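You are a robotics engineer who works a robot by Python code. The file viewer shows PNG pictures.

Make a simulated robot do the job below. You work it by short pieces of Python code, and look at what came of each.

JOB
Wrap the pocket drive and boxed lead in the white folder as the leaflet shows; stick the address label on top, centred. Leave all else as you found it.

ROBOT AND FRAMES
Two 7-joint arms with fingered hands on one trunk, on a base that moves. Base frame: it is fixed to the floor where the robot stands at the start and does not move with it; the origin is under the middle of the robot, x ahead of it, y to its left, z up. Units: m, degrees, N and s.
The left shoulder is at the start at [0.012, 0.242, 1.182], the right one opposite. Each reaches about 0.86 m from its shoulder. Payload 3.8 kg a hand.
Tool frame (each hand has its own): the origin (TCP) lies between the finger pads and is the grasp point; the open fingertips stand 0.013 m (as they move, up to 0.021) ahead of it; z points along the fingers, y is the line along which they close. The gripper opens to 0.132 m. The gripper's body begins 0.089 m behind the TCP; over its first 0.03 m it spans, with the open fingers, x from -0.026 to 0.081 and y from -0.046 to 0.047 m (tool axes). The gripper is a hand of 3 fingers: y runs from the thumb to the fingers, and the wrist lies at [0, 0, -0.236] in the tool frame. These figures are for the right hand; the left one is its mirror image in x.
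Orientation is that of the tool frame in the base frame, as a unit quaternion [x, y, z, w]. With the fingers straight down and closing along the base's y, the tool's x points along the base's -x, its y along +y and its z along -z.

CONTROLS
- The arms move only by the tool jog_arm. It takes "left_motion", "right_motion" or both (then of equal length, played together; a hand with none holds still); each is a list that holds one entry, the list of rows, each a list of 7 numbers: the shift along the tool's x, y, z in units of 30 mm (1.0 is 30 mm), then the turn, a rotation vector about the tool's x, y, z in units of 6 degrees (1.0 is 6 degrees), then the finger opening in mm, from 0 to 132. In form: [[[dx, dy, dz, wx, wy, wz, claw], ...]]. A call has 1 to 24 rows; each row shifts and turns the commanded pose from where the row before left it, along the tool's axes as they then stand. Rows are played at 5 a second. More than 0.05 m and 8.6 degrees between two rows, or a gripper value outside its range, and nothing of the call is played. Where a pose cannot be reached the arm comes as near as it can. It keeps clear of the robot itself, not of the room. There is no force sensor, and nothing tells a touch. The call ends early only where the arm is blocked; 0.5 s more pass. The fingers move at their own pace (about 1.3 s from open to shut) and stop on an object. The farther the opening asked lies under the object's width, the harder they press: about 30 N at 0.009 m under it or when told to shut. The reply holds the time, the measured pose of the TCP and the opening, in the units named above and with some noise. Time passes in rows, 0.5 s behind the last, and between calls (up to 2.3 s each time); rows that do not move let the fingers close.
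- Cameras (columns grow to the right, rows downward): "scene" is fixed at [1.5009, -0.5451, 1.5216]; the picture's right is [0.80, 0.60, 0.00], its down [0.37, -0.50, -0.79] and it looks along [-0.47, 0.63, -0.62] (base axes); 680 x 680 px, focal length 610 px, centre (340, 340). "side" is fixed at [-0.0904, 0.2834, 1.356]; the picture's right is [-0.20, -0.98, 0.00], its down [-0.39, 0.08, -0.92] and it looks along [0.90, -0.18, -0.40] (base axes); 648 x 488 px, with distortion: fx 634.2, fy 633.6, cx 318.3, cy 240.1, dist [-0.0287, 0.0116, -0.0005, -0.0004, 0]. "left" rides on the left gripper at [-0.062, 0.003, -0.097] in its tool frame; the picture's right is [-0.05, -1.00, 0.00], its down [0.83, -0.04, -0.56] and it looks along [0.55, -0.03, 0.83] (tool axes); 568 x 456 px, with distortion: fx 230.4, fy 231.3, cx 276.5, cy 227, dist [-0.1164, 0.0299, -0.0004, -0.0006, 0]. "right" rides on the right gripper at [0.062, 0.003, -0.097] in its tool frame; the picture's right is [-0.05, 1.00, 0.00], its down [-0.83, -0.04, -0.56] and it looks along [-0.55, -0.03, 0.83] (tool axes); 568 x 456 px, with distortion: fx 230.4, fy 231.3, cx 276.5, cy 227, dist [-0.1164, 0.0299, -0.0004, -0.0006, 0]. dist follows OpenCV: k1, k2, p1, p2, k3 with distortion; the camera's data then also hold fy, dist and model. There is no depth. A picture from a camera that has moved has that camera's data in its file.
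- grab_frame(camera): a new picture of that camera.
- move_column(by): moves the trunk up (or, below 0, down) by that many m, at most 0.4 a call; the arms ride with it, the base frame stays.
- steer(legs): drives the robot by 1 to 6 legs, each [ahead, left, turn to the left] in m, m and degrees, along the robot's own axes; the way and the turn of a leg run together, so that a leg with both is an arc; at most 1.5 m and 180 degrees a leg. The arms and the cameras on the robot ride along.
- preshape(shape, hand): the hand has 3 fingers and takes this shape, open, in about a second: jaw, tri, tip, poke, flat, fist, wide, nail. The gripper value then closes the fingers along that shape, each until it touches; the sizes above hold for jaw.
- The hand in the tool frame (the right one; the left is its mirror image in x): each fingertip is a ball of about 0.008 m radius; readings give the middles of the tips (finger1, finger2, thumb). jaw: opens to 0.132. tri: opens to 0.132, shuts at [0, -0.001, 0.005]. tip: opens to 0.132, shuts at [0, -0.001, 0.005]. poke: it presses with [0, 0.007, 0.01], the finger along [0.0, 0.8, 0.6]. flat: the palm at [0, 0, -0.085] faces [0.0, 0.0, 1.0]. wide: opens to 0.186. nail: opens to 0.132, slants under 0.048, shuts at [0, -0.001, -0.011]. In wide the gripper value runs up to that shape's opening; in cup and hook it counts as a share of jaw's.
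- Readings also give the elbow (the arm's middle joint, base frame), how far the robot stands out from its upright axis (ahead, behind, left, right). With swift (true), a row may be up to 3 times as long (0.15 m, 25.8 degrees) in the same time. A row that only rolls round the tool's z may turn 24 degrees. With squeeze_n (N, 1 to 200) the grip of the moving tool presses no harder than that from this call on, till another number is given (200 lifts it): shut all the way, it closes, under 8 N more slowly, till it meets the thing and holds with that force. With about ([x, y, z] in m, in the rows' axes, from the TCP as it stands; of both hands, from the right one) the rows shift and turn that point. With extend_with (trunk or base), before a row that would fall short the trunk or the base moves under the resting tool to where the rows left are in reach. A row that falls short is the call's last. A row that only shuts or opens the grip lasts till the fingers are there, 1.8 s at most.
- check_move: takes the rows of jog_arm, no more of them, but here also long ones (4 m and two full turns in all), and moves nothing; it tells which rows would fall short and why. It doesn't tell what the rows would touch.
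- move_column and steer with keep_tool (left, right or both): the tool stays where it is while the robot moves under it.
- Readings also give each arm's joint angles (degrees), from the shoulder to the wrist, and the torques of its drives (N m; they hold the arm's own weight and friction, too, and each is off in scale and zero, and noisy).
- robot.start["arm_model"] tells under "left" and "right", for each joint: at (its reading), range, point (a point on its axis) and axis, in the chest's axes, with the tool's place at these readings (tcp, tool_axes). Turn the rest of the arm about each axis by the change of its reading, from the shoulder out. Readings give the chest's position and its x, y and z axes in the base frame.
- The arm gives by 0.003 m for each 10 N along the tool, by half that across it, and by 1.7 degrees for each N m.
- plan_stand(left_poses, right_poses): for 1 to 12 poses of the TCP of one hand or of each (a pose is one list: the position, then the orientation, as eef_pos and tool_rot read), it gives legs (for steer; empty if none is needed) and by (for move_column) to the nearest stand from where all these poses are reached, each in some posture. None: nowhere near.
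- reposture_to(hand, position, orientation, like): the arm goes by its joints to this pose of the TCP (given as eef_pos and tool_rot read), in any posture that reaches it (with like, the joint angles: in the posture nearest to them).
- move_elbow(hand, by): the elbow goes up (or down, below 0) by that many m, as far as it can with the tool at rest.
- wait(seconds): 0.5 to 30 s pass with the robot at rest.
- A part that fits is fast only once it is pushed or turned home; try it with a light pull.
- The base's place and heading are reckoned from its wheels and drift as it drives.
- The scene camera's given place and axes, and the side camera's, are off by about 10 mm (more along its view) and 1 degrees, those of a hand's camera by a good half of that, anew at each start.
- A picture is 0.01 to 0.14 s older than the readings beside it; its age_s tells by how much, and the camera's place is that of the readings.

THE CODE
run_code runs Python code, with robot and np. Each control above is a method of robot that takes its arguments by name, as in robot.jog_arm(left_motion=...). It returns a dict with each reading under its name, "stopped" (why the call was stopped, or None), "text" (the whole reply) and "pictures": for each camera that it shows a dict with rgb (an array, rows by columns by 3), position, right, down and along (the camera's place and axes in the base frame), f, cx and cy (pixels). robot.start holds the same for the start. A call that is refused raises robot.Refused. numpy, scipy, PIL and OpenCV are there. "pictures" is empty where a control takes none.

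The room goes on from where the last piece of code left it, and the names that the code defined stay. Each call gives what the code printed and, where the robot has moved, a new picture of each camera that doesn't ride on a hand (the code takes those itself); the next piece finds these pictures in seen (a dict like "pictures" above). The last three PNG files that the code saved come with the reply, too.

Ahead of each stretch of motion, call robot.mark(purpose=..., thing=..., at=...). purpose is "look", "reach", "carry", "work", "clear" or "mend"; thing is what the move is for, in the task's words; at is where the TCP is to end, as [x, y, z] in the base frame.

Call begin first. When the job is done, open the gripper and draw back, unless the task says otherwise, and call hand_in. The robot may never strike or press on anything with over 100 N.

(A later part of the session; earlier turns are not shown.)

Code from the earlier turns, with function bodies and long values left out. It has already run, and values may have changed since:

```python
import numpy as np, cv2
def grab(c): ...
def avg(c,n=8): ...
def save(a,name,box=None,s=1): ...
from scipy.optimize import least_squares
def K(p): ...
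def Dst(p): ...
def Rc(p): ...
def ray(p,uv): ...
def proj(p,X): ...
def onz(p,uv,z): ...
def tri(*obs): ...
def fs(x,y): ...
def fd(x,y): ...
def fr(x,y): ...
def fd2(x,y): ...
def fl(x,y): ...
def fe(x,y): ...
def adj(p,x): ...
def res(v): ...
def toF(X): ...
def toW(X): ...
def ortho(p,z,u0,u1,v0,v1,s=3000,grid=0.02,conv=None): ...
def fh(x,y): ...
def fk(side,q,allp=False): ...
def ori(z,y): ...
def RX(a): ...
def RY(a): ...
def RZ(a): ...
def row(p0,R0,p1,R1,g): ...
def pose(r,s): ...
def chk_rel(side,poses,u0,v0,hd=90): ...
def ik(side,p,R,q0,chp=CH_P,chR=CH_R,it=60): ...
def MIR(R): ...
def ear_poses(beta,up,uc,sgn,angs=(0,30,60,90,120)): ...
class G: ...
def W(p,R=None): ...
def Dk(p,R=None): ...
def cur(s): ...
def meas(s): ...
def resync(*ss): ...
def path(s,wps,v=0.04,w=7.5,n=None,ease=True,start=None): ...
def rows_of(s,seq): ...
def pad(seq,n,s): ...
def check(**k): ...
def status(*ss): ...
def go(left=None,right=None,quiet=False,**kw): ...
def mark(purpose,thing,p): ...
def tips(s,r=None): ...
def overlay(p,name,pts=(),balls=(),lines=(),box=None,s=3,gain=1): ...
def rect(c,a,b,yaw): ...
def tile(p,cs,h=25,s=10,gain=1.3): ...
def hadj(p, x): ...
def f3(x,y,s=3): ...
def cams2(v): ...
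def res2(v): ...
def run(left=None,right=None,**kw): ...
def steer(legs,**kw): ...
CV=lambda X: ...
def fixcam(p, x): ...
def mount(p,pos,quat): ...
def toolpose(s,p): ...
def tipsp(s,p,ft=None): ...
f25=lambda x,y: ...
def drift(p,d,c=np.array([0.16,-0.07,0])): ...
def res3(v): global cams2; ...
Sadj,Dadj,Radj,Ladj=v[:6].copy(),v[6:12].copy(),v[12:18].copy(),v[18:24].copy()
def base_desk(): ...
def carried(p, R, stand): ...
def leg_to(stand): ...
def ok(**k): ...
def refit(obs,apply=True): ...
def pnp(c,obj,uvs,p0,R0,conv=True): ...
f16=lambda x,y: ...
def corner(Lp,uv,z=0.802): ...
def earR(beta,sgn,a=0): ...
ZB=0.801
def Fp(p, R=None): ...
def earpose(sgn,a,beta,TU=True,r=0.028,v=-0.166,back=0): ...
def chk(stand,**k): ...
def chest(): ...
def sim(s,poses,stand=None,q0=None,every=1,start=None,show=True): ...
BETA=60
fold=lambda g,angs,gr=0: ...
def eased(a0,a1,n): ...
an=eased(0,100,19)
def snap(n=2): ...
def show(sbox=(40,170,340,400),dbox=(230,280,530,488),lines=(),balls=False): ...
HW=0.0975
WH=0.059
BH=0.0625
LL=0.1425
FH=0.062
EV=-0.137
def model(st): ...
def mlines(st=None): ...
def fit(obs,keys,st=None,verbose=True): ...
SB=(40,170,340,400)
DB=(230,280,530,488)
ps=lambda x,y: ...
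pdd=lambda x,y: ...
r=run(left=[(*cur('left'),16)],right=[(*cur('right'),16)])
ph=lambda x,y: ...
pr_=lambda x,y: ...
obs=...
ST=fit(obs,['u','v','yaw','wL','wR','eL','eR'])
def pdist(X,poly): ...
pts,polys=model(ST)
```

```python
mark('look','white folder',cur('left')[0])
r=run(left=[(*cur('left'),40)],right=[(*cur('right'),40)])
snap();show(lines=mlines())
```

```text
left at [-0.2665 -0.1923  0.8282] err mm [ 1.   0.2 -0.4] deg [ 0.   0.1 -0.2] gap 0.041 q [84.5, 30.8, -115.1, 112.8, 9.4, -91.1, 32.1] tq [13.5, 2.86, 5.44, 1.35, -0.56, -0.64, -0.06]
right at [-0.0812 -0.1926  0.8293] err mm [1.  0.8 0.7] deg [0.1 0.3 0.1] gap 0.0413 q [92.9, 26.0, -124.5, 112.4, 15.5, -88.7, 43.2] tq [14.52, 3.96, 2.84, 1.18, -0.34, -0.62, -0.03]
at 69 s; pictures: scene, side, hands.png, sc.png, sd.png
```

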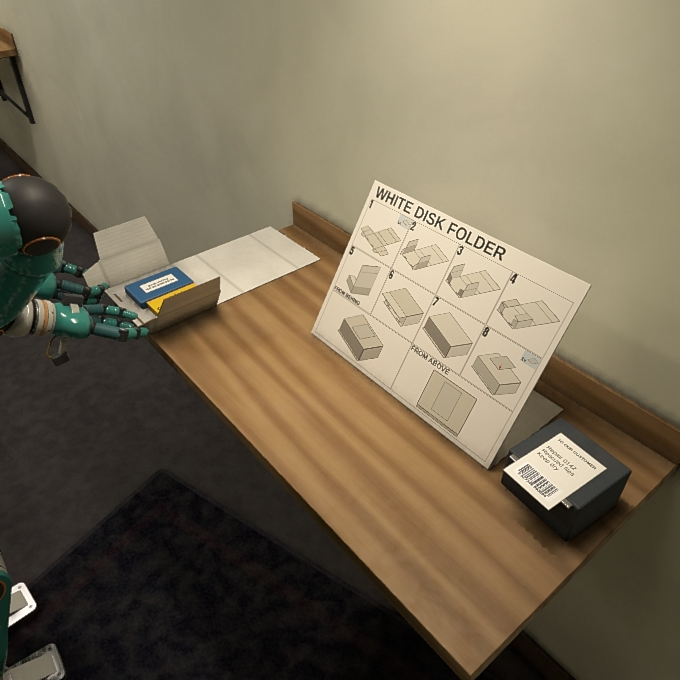

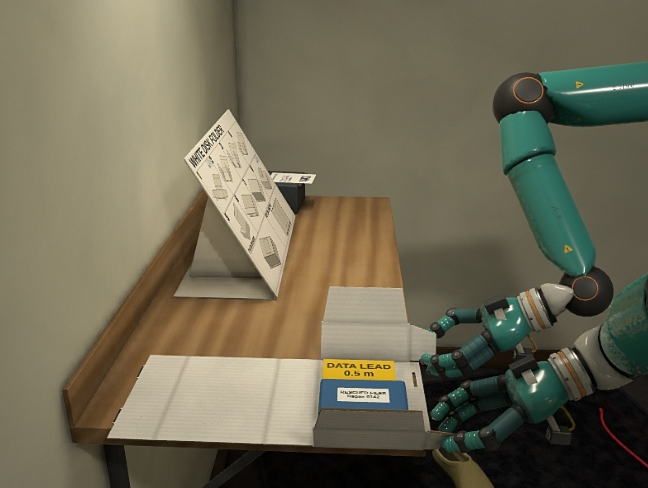

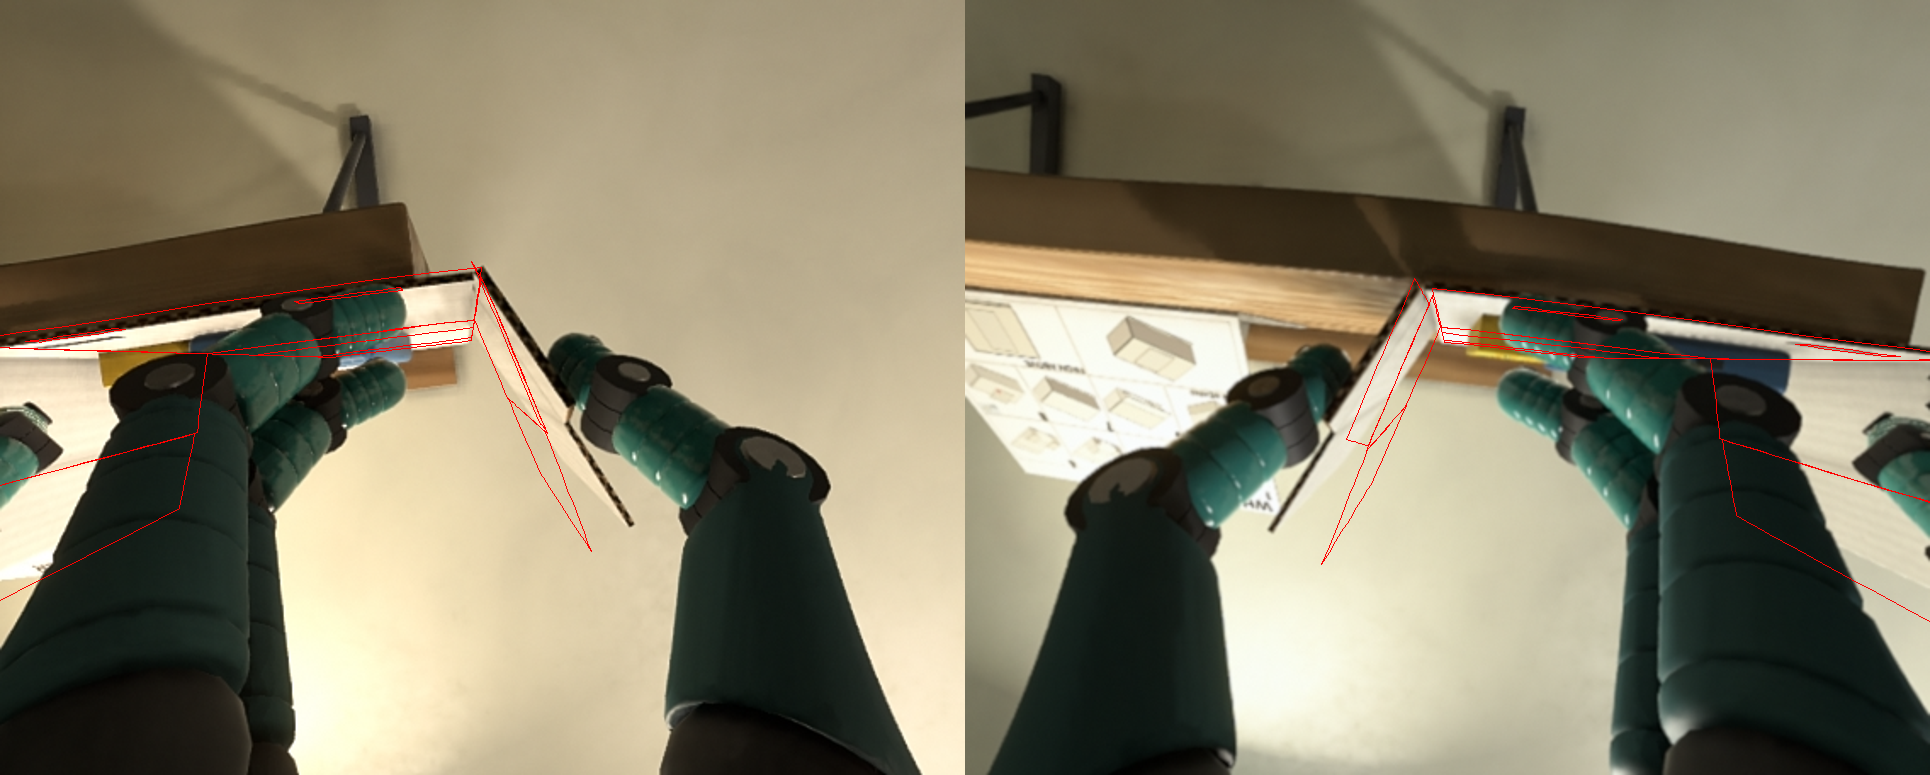

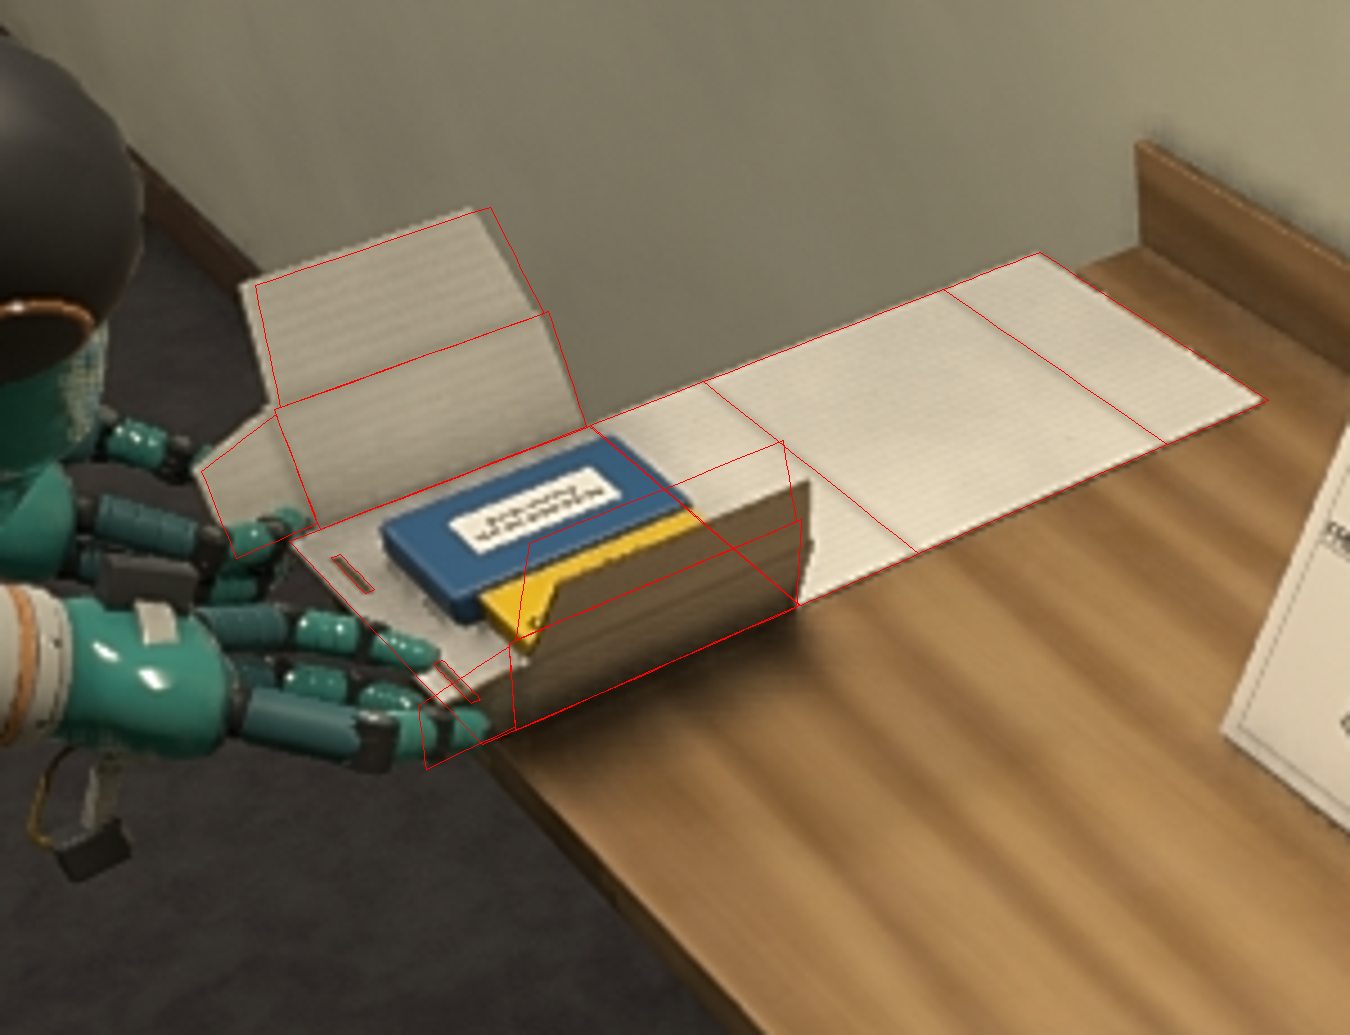

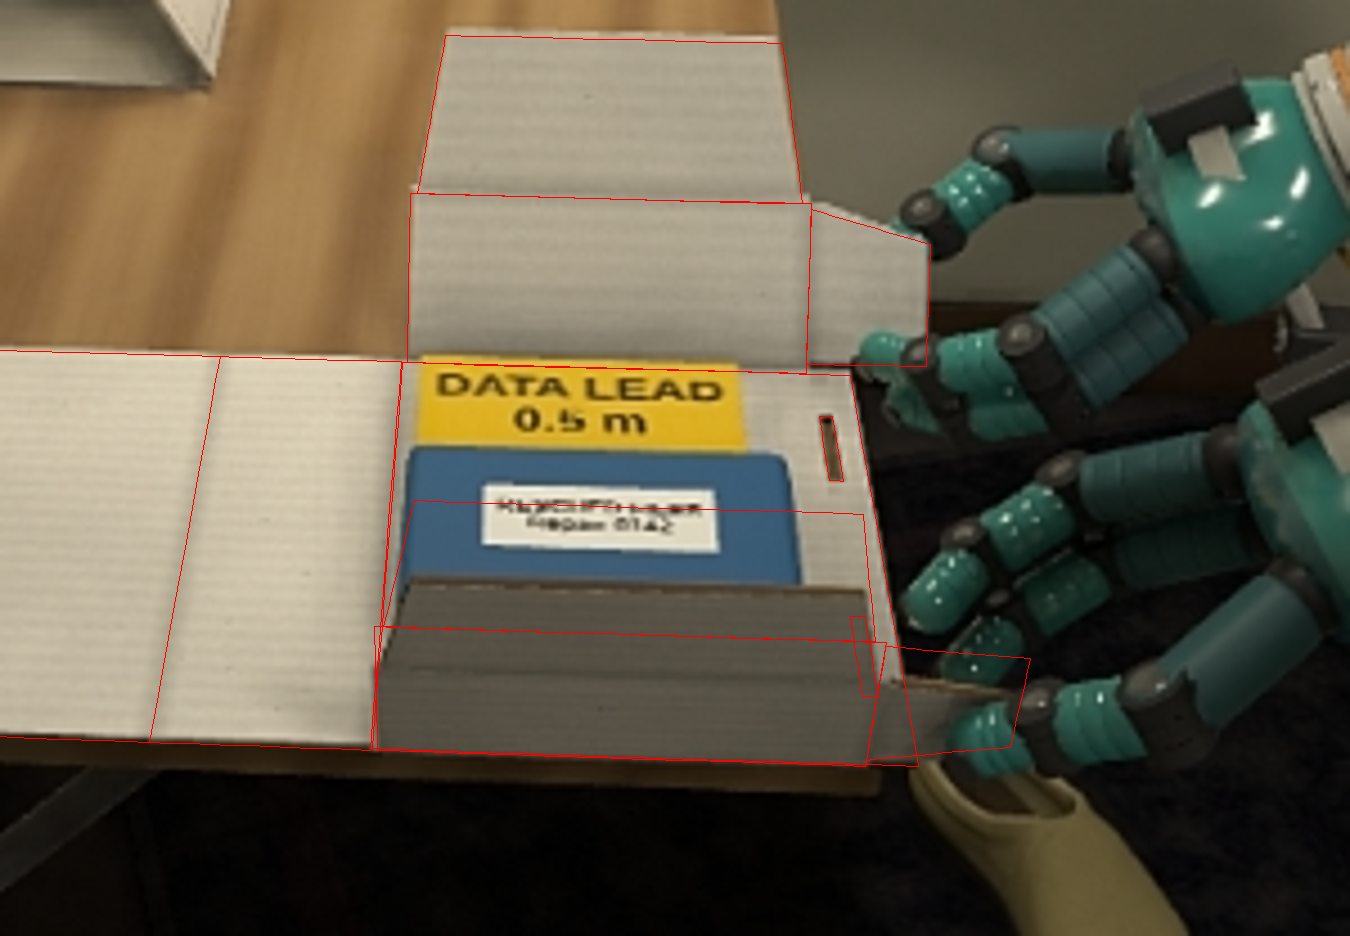

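```python
obs=[(G.Sc,k,ps(*q)) for k,q in dict(Lf1f=(238,285),Lf1b=(472,207),Rf1f=(555,583),Rf1b=(809,480),f1L=(1033,252),f1R=(1262,400),Rw0b=(793,606),Le1h=(194,468)).items()]+[(G.Dc,k,pdd(*q)) for k,q in dict(Rf1b=(447,28),Rf1f=(777,35),Lf1b=(410,577),Lf1f=(863,590),Lw0b=(379,746),Rw1b=(411,185),Re1h=(930,238)).items()]
ST=fit(obs,['u','v','yaw','wL','wR','eL','eR'])
pts,polys=model(ST)
for s,k in(('left','L'),('right','R')):
    T=[Dk(t) for t in tipsp(s,G.L if s=='left' else G.Rr)];print([round(pdist(t,[pts[k+'w0b'],pts[k+'w1b'],pts[k+'w1f']])*1000,1) for t in T])
save(np.hstack([overlay(G.Lc,None,box=(260,140,400,320),s=6,gain=1.6),overlay(G.Rc,None,box=(160,140,300,320),s=6,gain=1.6)]),'o1.png')
```

```text
{'u': -0.1762, 'v': -0.0278, 'yaw': 0.4, 'wL': 62.2, 'wR': 61.9, 'eL': 6.5, 'eR': 2.0} rms 0.58 [ 0.5  0.   0.3  0.1  0.3  0.   0.2 -0.4  1.5  0.1  1.3  0.1  0.7  0.4  0.   0.1  0.2  0.4  0.1  0.5  0.5 -0.   1.6  0.1 -0.   0.5  0.3  0.7 -0.3  0.7]
[np.float64(32.0), np.float64(44.8), np.float64(-7.5)]
[np.float64(-28.8), np.float64(-41.8), np.float64(11.0)]
at 69 s; pictures: o1.png
```

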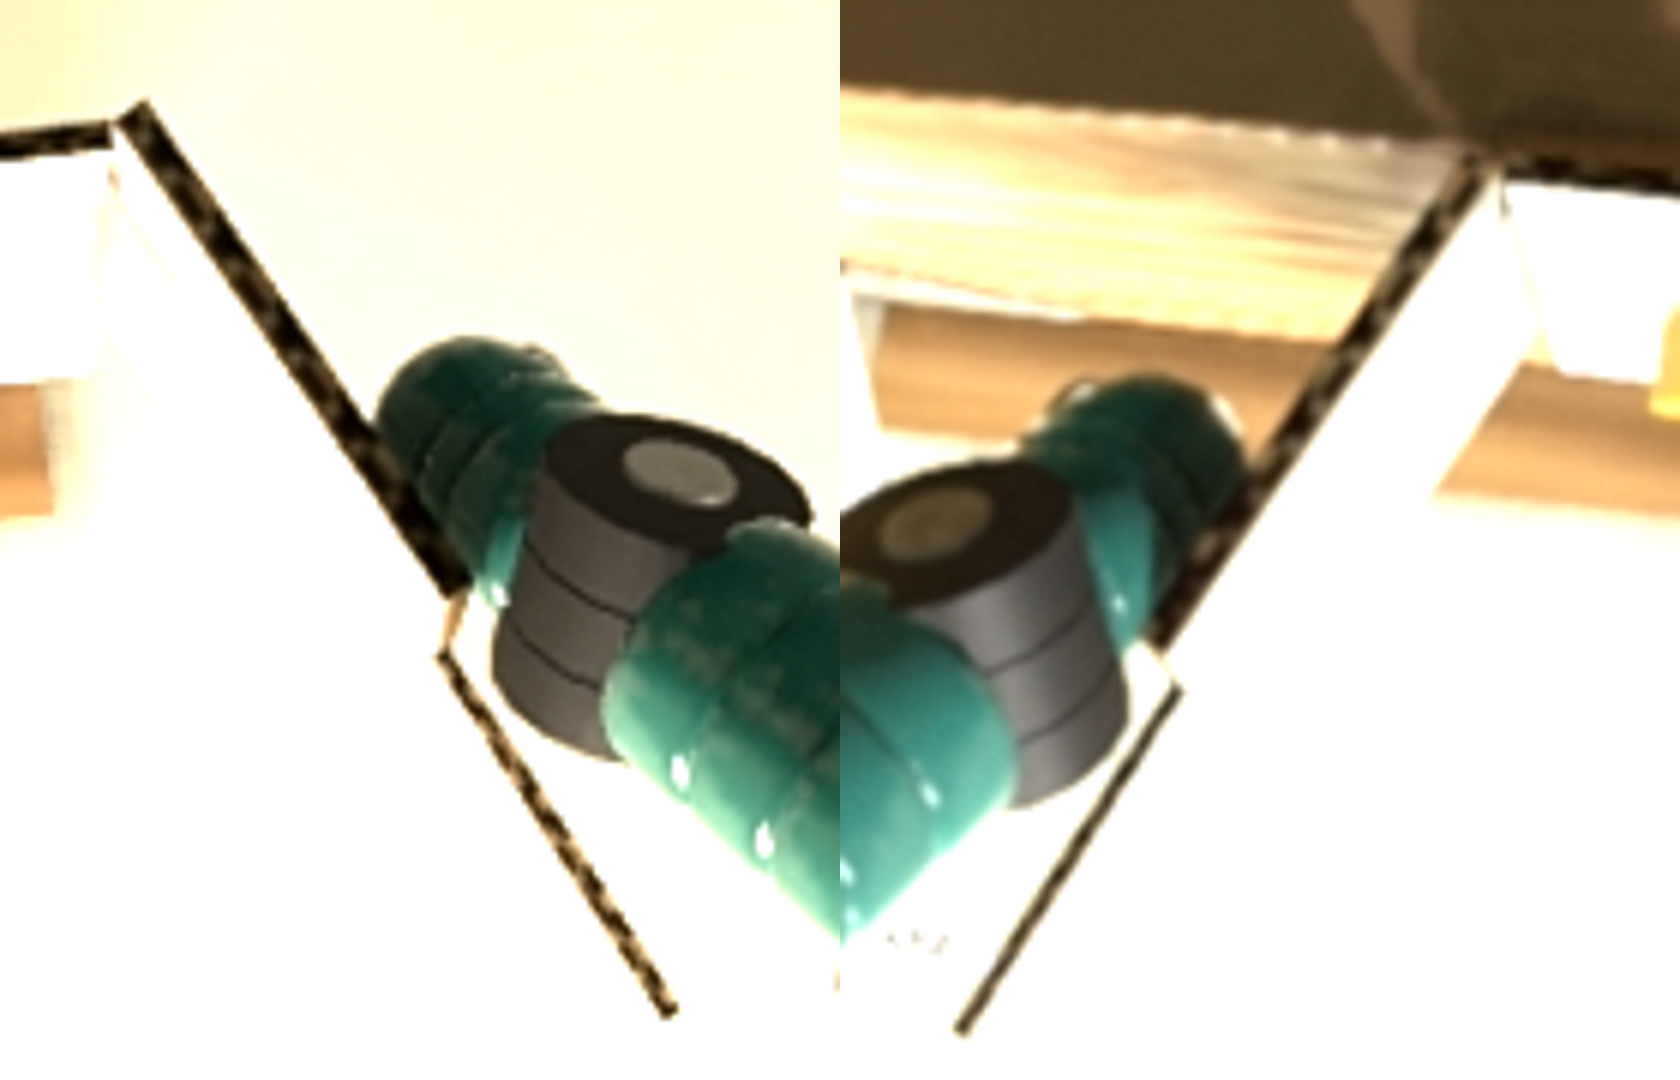

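```python
FO=np.array([-0.1755,-0.0277,0.]);FY=0.4
for beta in(70,80,88):
    mk=lambda g:[(*earpose(g,a,b,False),0) for a,b in[(90,(beta+60)/2),(80,beta)]+[(a,beta) for a in range(90,146,5)]]
    print(beta,ok(left=mk(-1),right=mk(1)))
beta=80
q=sim('right',mk(1),every=2)
```

```text
70 True
80 True
88 True
r 0 [  86   28 -126  112   -2  -95   52] 
r 2 [  78   27 -124  107  -14 -102   48] 
r 4 [  78   25 -123  105  -12 -104   38] 
r 6 [  78   23 -123  104  -10 -105   29] 
r 8 [  78   21 -123  102   -8 -107   19] 
r 10 [  78   19 -124   99   -6 -108   10] 
r 12 [  77   16 -124   97   -5 -109    1]
at 69 s; pictures: scene, side
```

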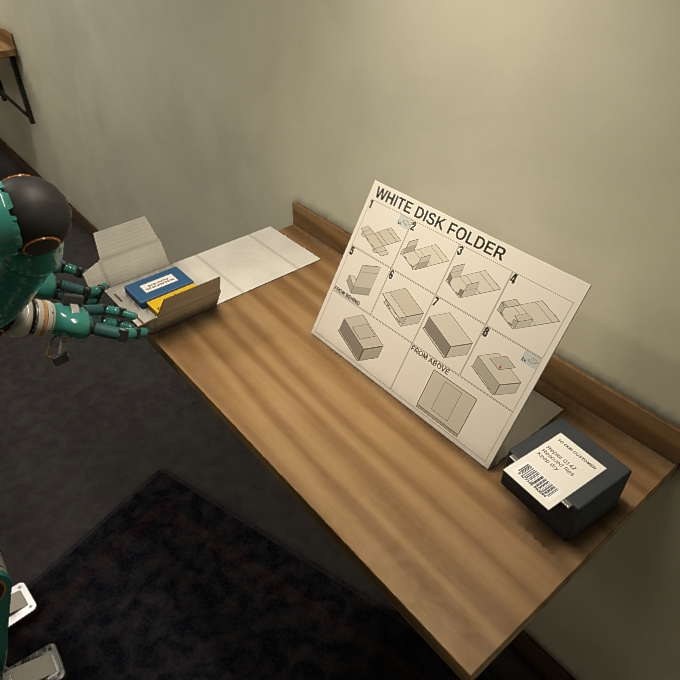

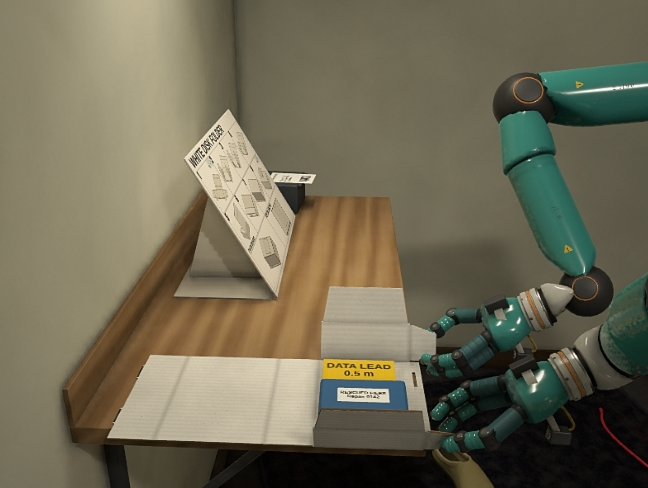

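```python
BETA=74
fold=lambda g,angs,gr=0:[(*earpose(g,a,BETA,False,r=0.030),gr) for a in angs]
sl=path('left',fold(-1,[85],14),n=4)+fold(-1,[85],0)
sr=path('right',fold(1,[85],14),n=4)+fold(1,[85],0)
an=eased(85,134,10)
mark('work','white folder',earpose(-1,134,BETA,False)[0])
r=run(left=sl+fold(-1,an),right=sr+fold(1,an),squeeze_n=25);print(r['left_fingertips'],r['right_fingertips'])
snap();ST.update(wL=130,wR=130,eL=0,eR=0);show(lines=mlines())
```

```text
STOPPED stopped in row 15 (left hand): the arm was blocked (arm near the other arm); the commanded pose is now the measured one time_s: 72.3
left_eef_pos: [0.5039, 0.0007, 0.8259]
left_tool_rot: [0.713, 0.32, 0.297, -0.55]
left_finger_gap: 0.0084
left_shape: jaw
left_fingertips: [[-0.0127, 0.0096, 0.0036], [0.0118, 0.0071, 0.0025], [-0.0005, -0.0064, 0.0007]]
left_joint angles: [82.2, 17.0, -123.1, 101.2, 5.2, -107.1, 16.4]
left_joint torques: [12.91, 2.26, 4.94, 1.0, -0.57, -0.78, -0.12]
left_elbow: [0.3207, -0.1039, 1.0959]
right_eef_pos: [0.6597, -0.0368, 0.825]
right_tool_rot: [0.617, -0.48, -0.16, -0.603]
right_finger_gap: 0.0087
right_shape: jaw
right_fingertips: [[0.0121, 0.0089, 0.0027], [-0.0121, 0.0061, 0.0028], [-0.0002, -0.0065, 0.0015]]
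right_joint angles: [88.0, 13.5, -130.3, 101.6, 11.8, -105.0, 24.8]
right_joint torques: [13.83, 3.41, 2.25, 1.25, -0.45, -0.79, -0.01]
right_elbow: [0.7437, -0.2069, 1.1174]
left joints allow a turn about the tool's z of: [210.0, -230.0]
right joints allow a turn about the tool's z of: [230.0, -210.0]
trunk travel left (down, up): [-0.482, 0.0]
robot x, y, heading: [0.4622, -0.4821, 75.8]
stands out: [0.501, 0.28, 0.31, 0.308]
chest position: [0.4584, -0.5008, 1.1836]
chest axes: [[0.2439, 0.9624, -0.1195], [-0.9693, 0.2457, 0.0], [0.0294, 0.1158, 0.9928]]
stopped in row 15 (left hand): the arm was blocked (arm near the other arm); the commanded pose is now the measured one
left at [-0.2543 -0.1945  0.8259] err mm [-3.3 -0.3  3.3] deg [ 0.2 -7.6 -0.1] gap 0.0084 q [82.2, 17.0, -123.1, 101.2, 5.2, -107.1, 16.4] tq [12.91, 2.26, 4.94, 1.0, -0.57, -0.78, -0.12]
right at [-0.0941 -0.1927  0.825 ] err mm [3.6 0.5 2.4] deg [-0.   7.8  0.4] gap 0.0087 q [88.0, 13.5, -130.3, 101.6, 11.8, -105.0, 24.8] tq [13.83, 3.41, 2.25, 1.25, -0.45, -0.79, -0.01]
Traceback (most recent call last):
  File "code50", line 8, in <module>
    r=run(left=sl+fold(-1,an),right=sr+fold(1,an),squeeze_n=25);print(r['left_fingertips'],r['right_fingertips'])
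  File "code16", line 13, in run
    return go(left=left,right=right,**kw)
  File "code10", line 61, in go
    print('STOPPED',r['stopped'],r['text']);status(*k);raise RuntimeError('stopped')
                                                       ^^^^^^^^^^^^^^^^^^^^^^^^^^^^^
RuntimeError: stopped
at 72 s; pictures: scene, side
```

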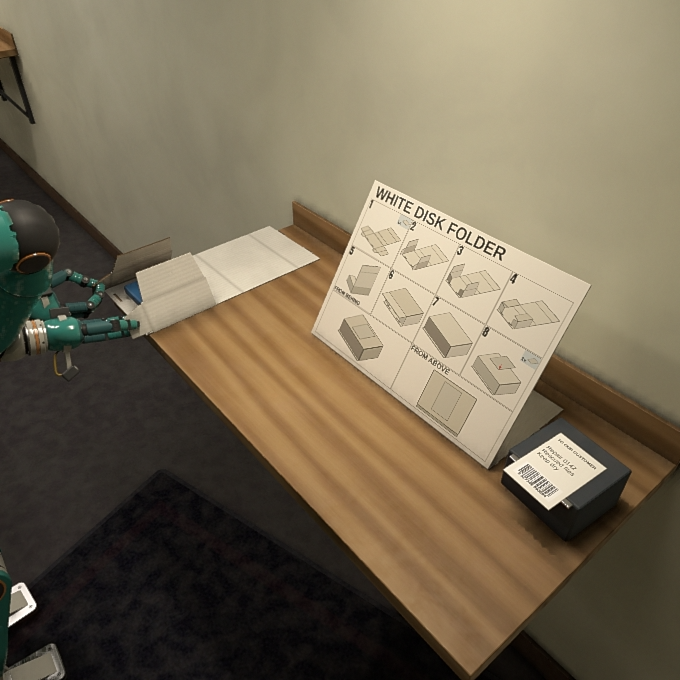

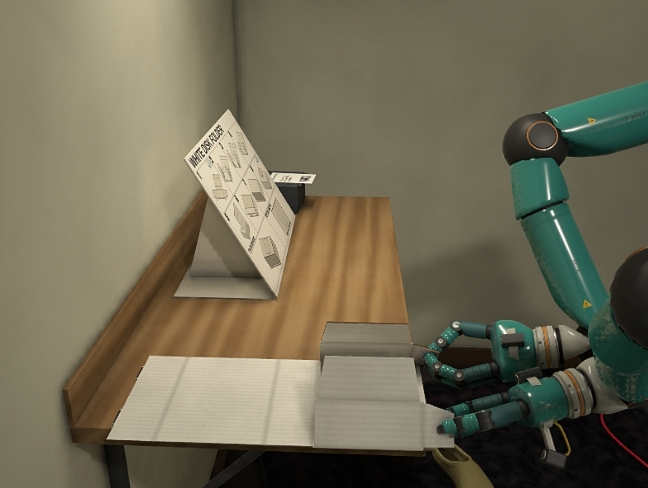

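```python
resync()
snap();ST.update(wL=122,wR=122,eL=0,eR=0);show(lines=mlines())
```

```text
at 72 s; pictures: hands.png, sc.png, sd.png
```

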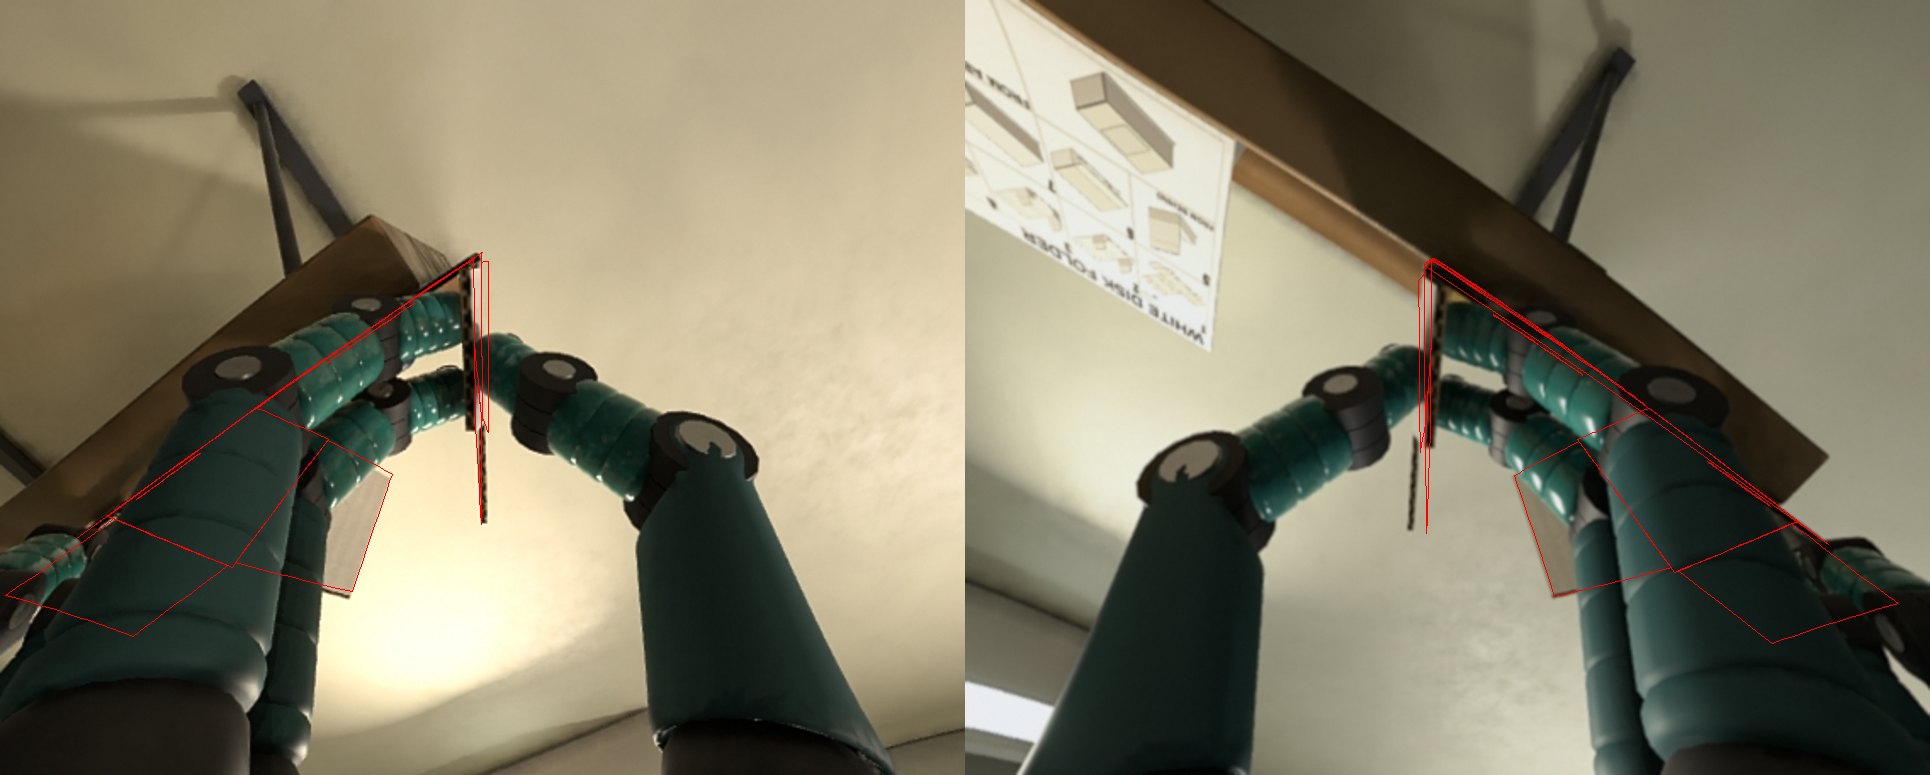

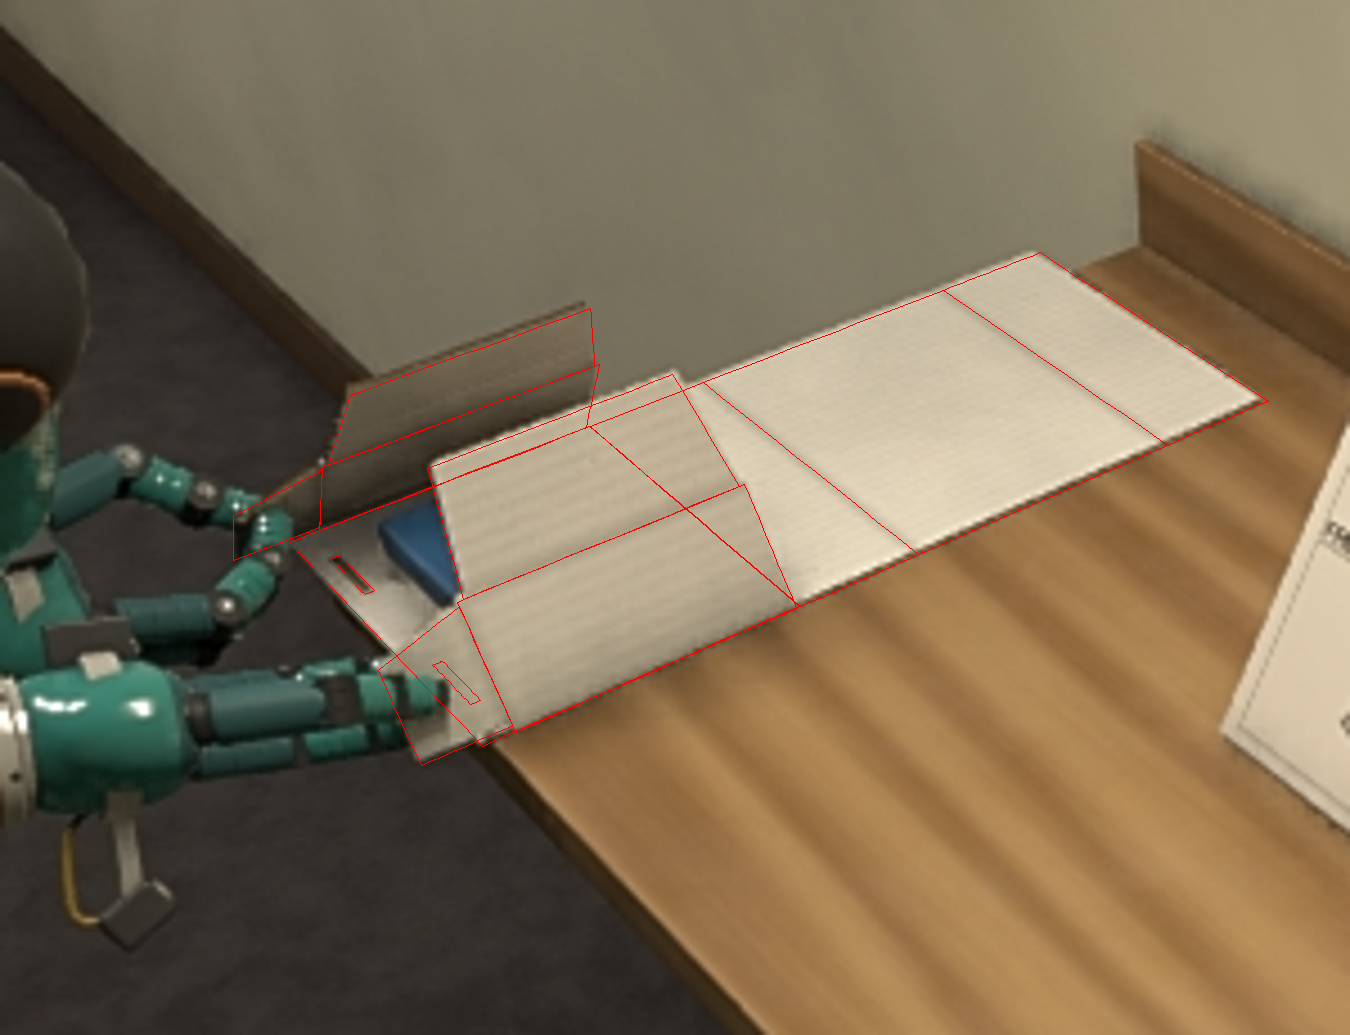

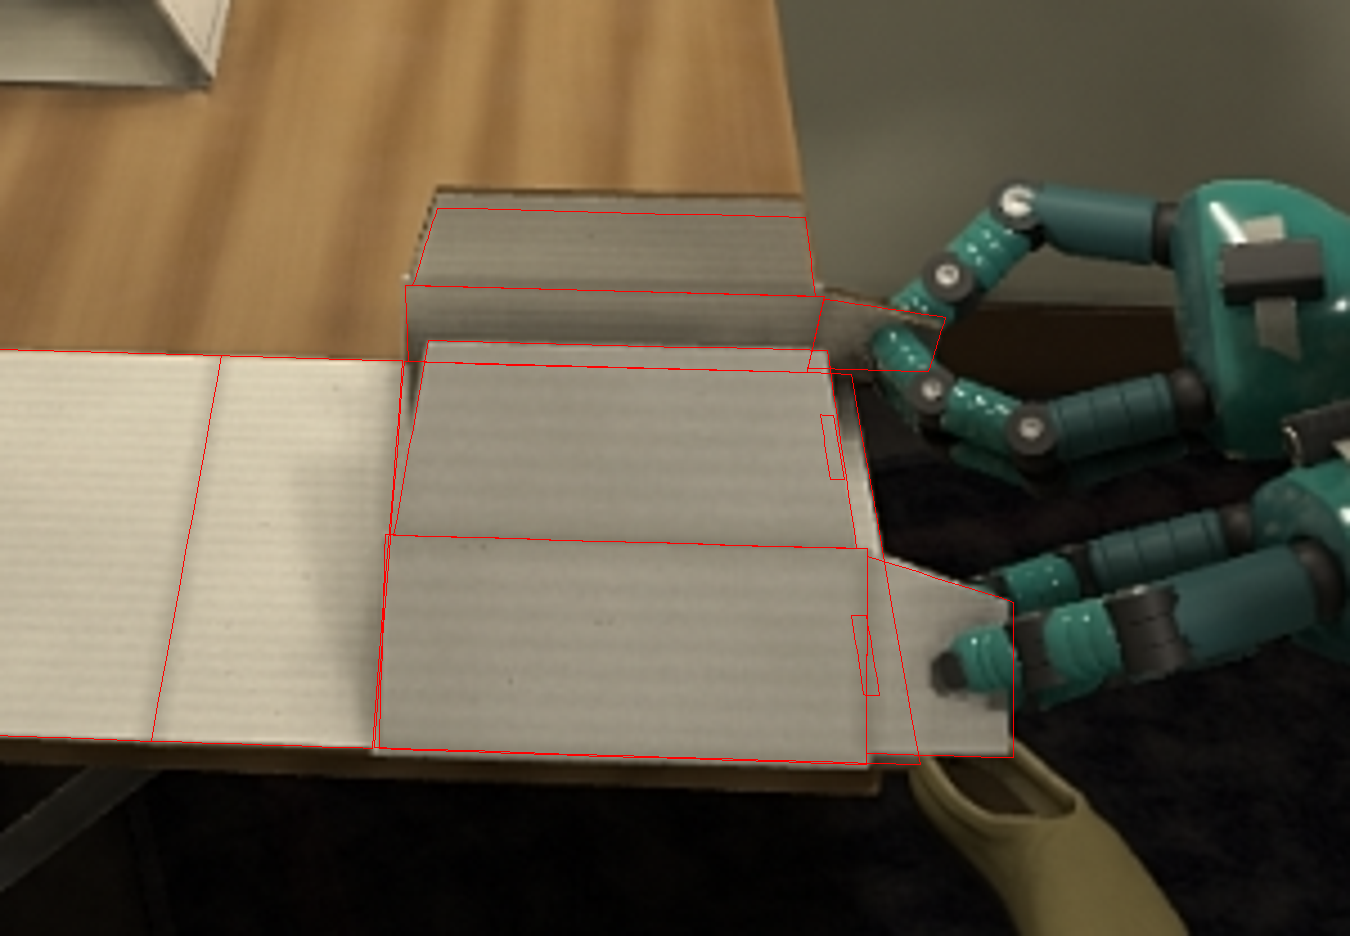

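```python
G.cmd['left']=pose(G.last,'left');G.g['left']=0;G.g['right']=0
an=eased(126,82,7)
sr=fold(1,an[:-1])+fold(1,an[-1:],10)+fold(1,[80],36)+fold(1,[80],36)
mark('clear','white folder',sr[-1][0])
r=run(right=sr)
snap();ST.update(wR=80);show(lines=mlines())
```

```text
Traceback (most recent call last):
  File "code52", line 6, in <module>
    r=run(right=sr)
  File "code16", line 13, in run
    return go(left=left,right=right,**kw)
  File "code10", line 56, in go
    r=robot.jog_arm(**{s+'_motion':[rows_of(s,q[i:i+m])] for s,q in k.items()},**kw)
Refused: row 4 steps farther than a row can; nothing moved
at 72 s; pictures: scene, side
```

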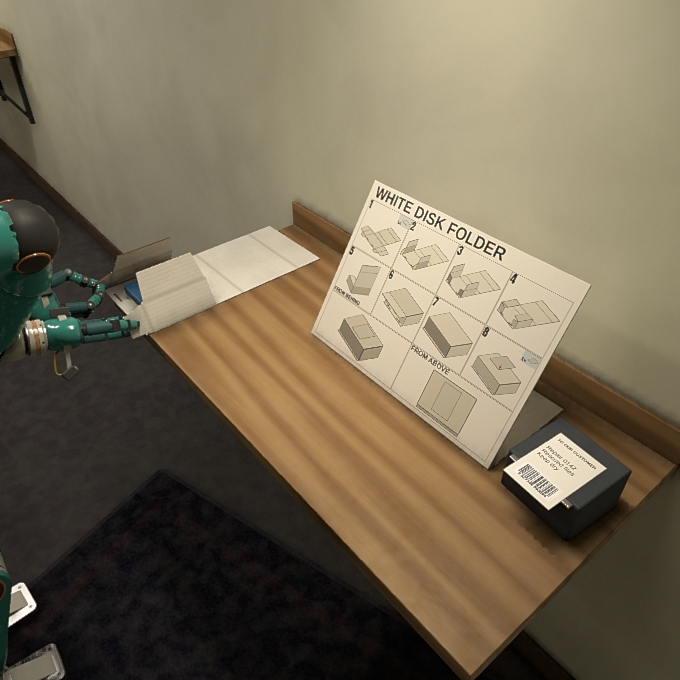

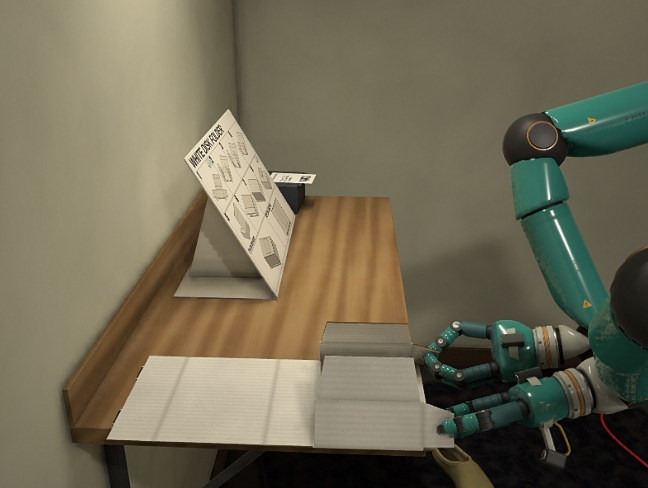

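```python
an=eased(126,82,8)
sr=fold(1,an[:-2])+fold(1,an[-2:-1],6)+fold(1,an[-1:],20)+fold(1,[81],36)
mark('clear','white folder',sr[-1][0])
r=run(right=sr)
snap();ST.update(wR=80);show(lines=mlines())
```

```text
right at [-0.0714 -0.1914  0.8317] err mm [0.7 1.6 1.1] deg [ 0.  -0.3 -0.1] gap 0.0354 q [82.4, 30.0, -125.9, 111.4, -10.2, -96.3, 58.8] tq [13.5, 3.4, 2.31, 1.99, -0.35, -0.88, -0.01]
at 75 s; pictures: scene, side, hands.png, sc.png, sd.png
```

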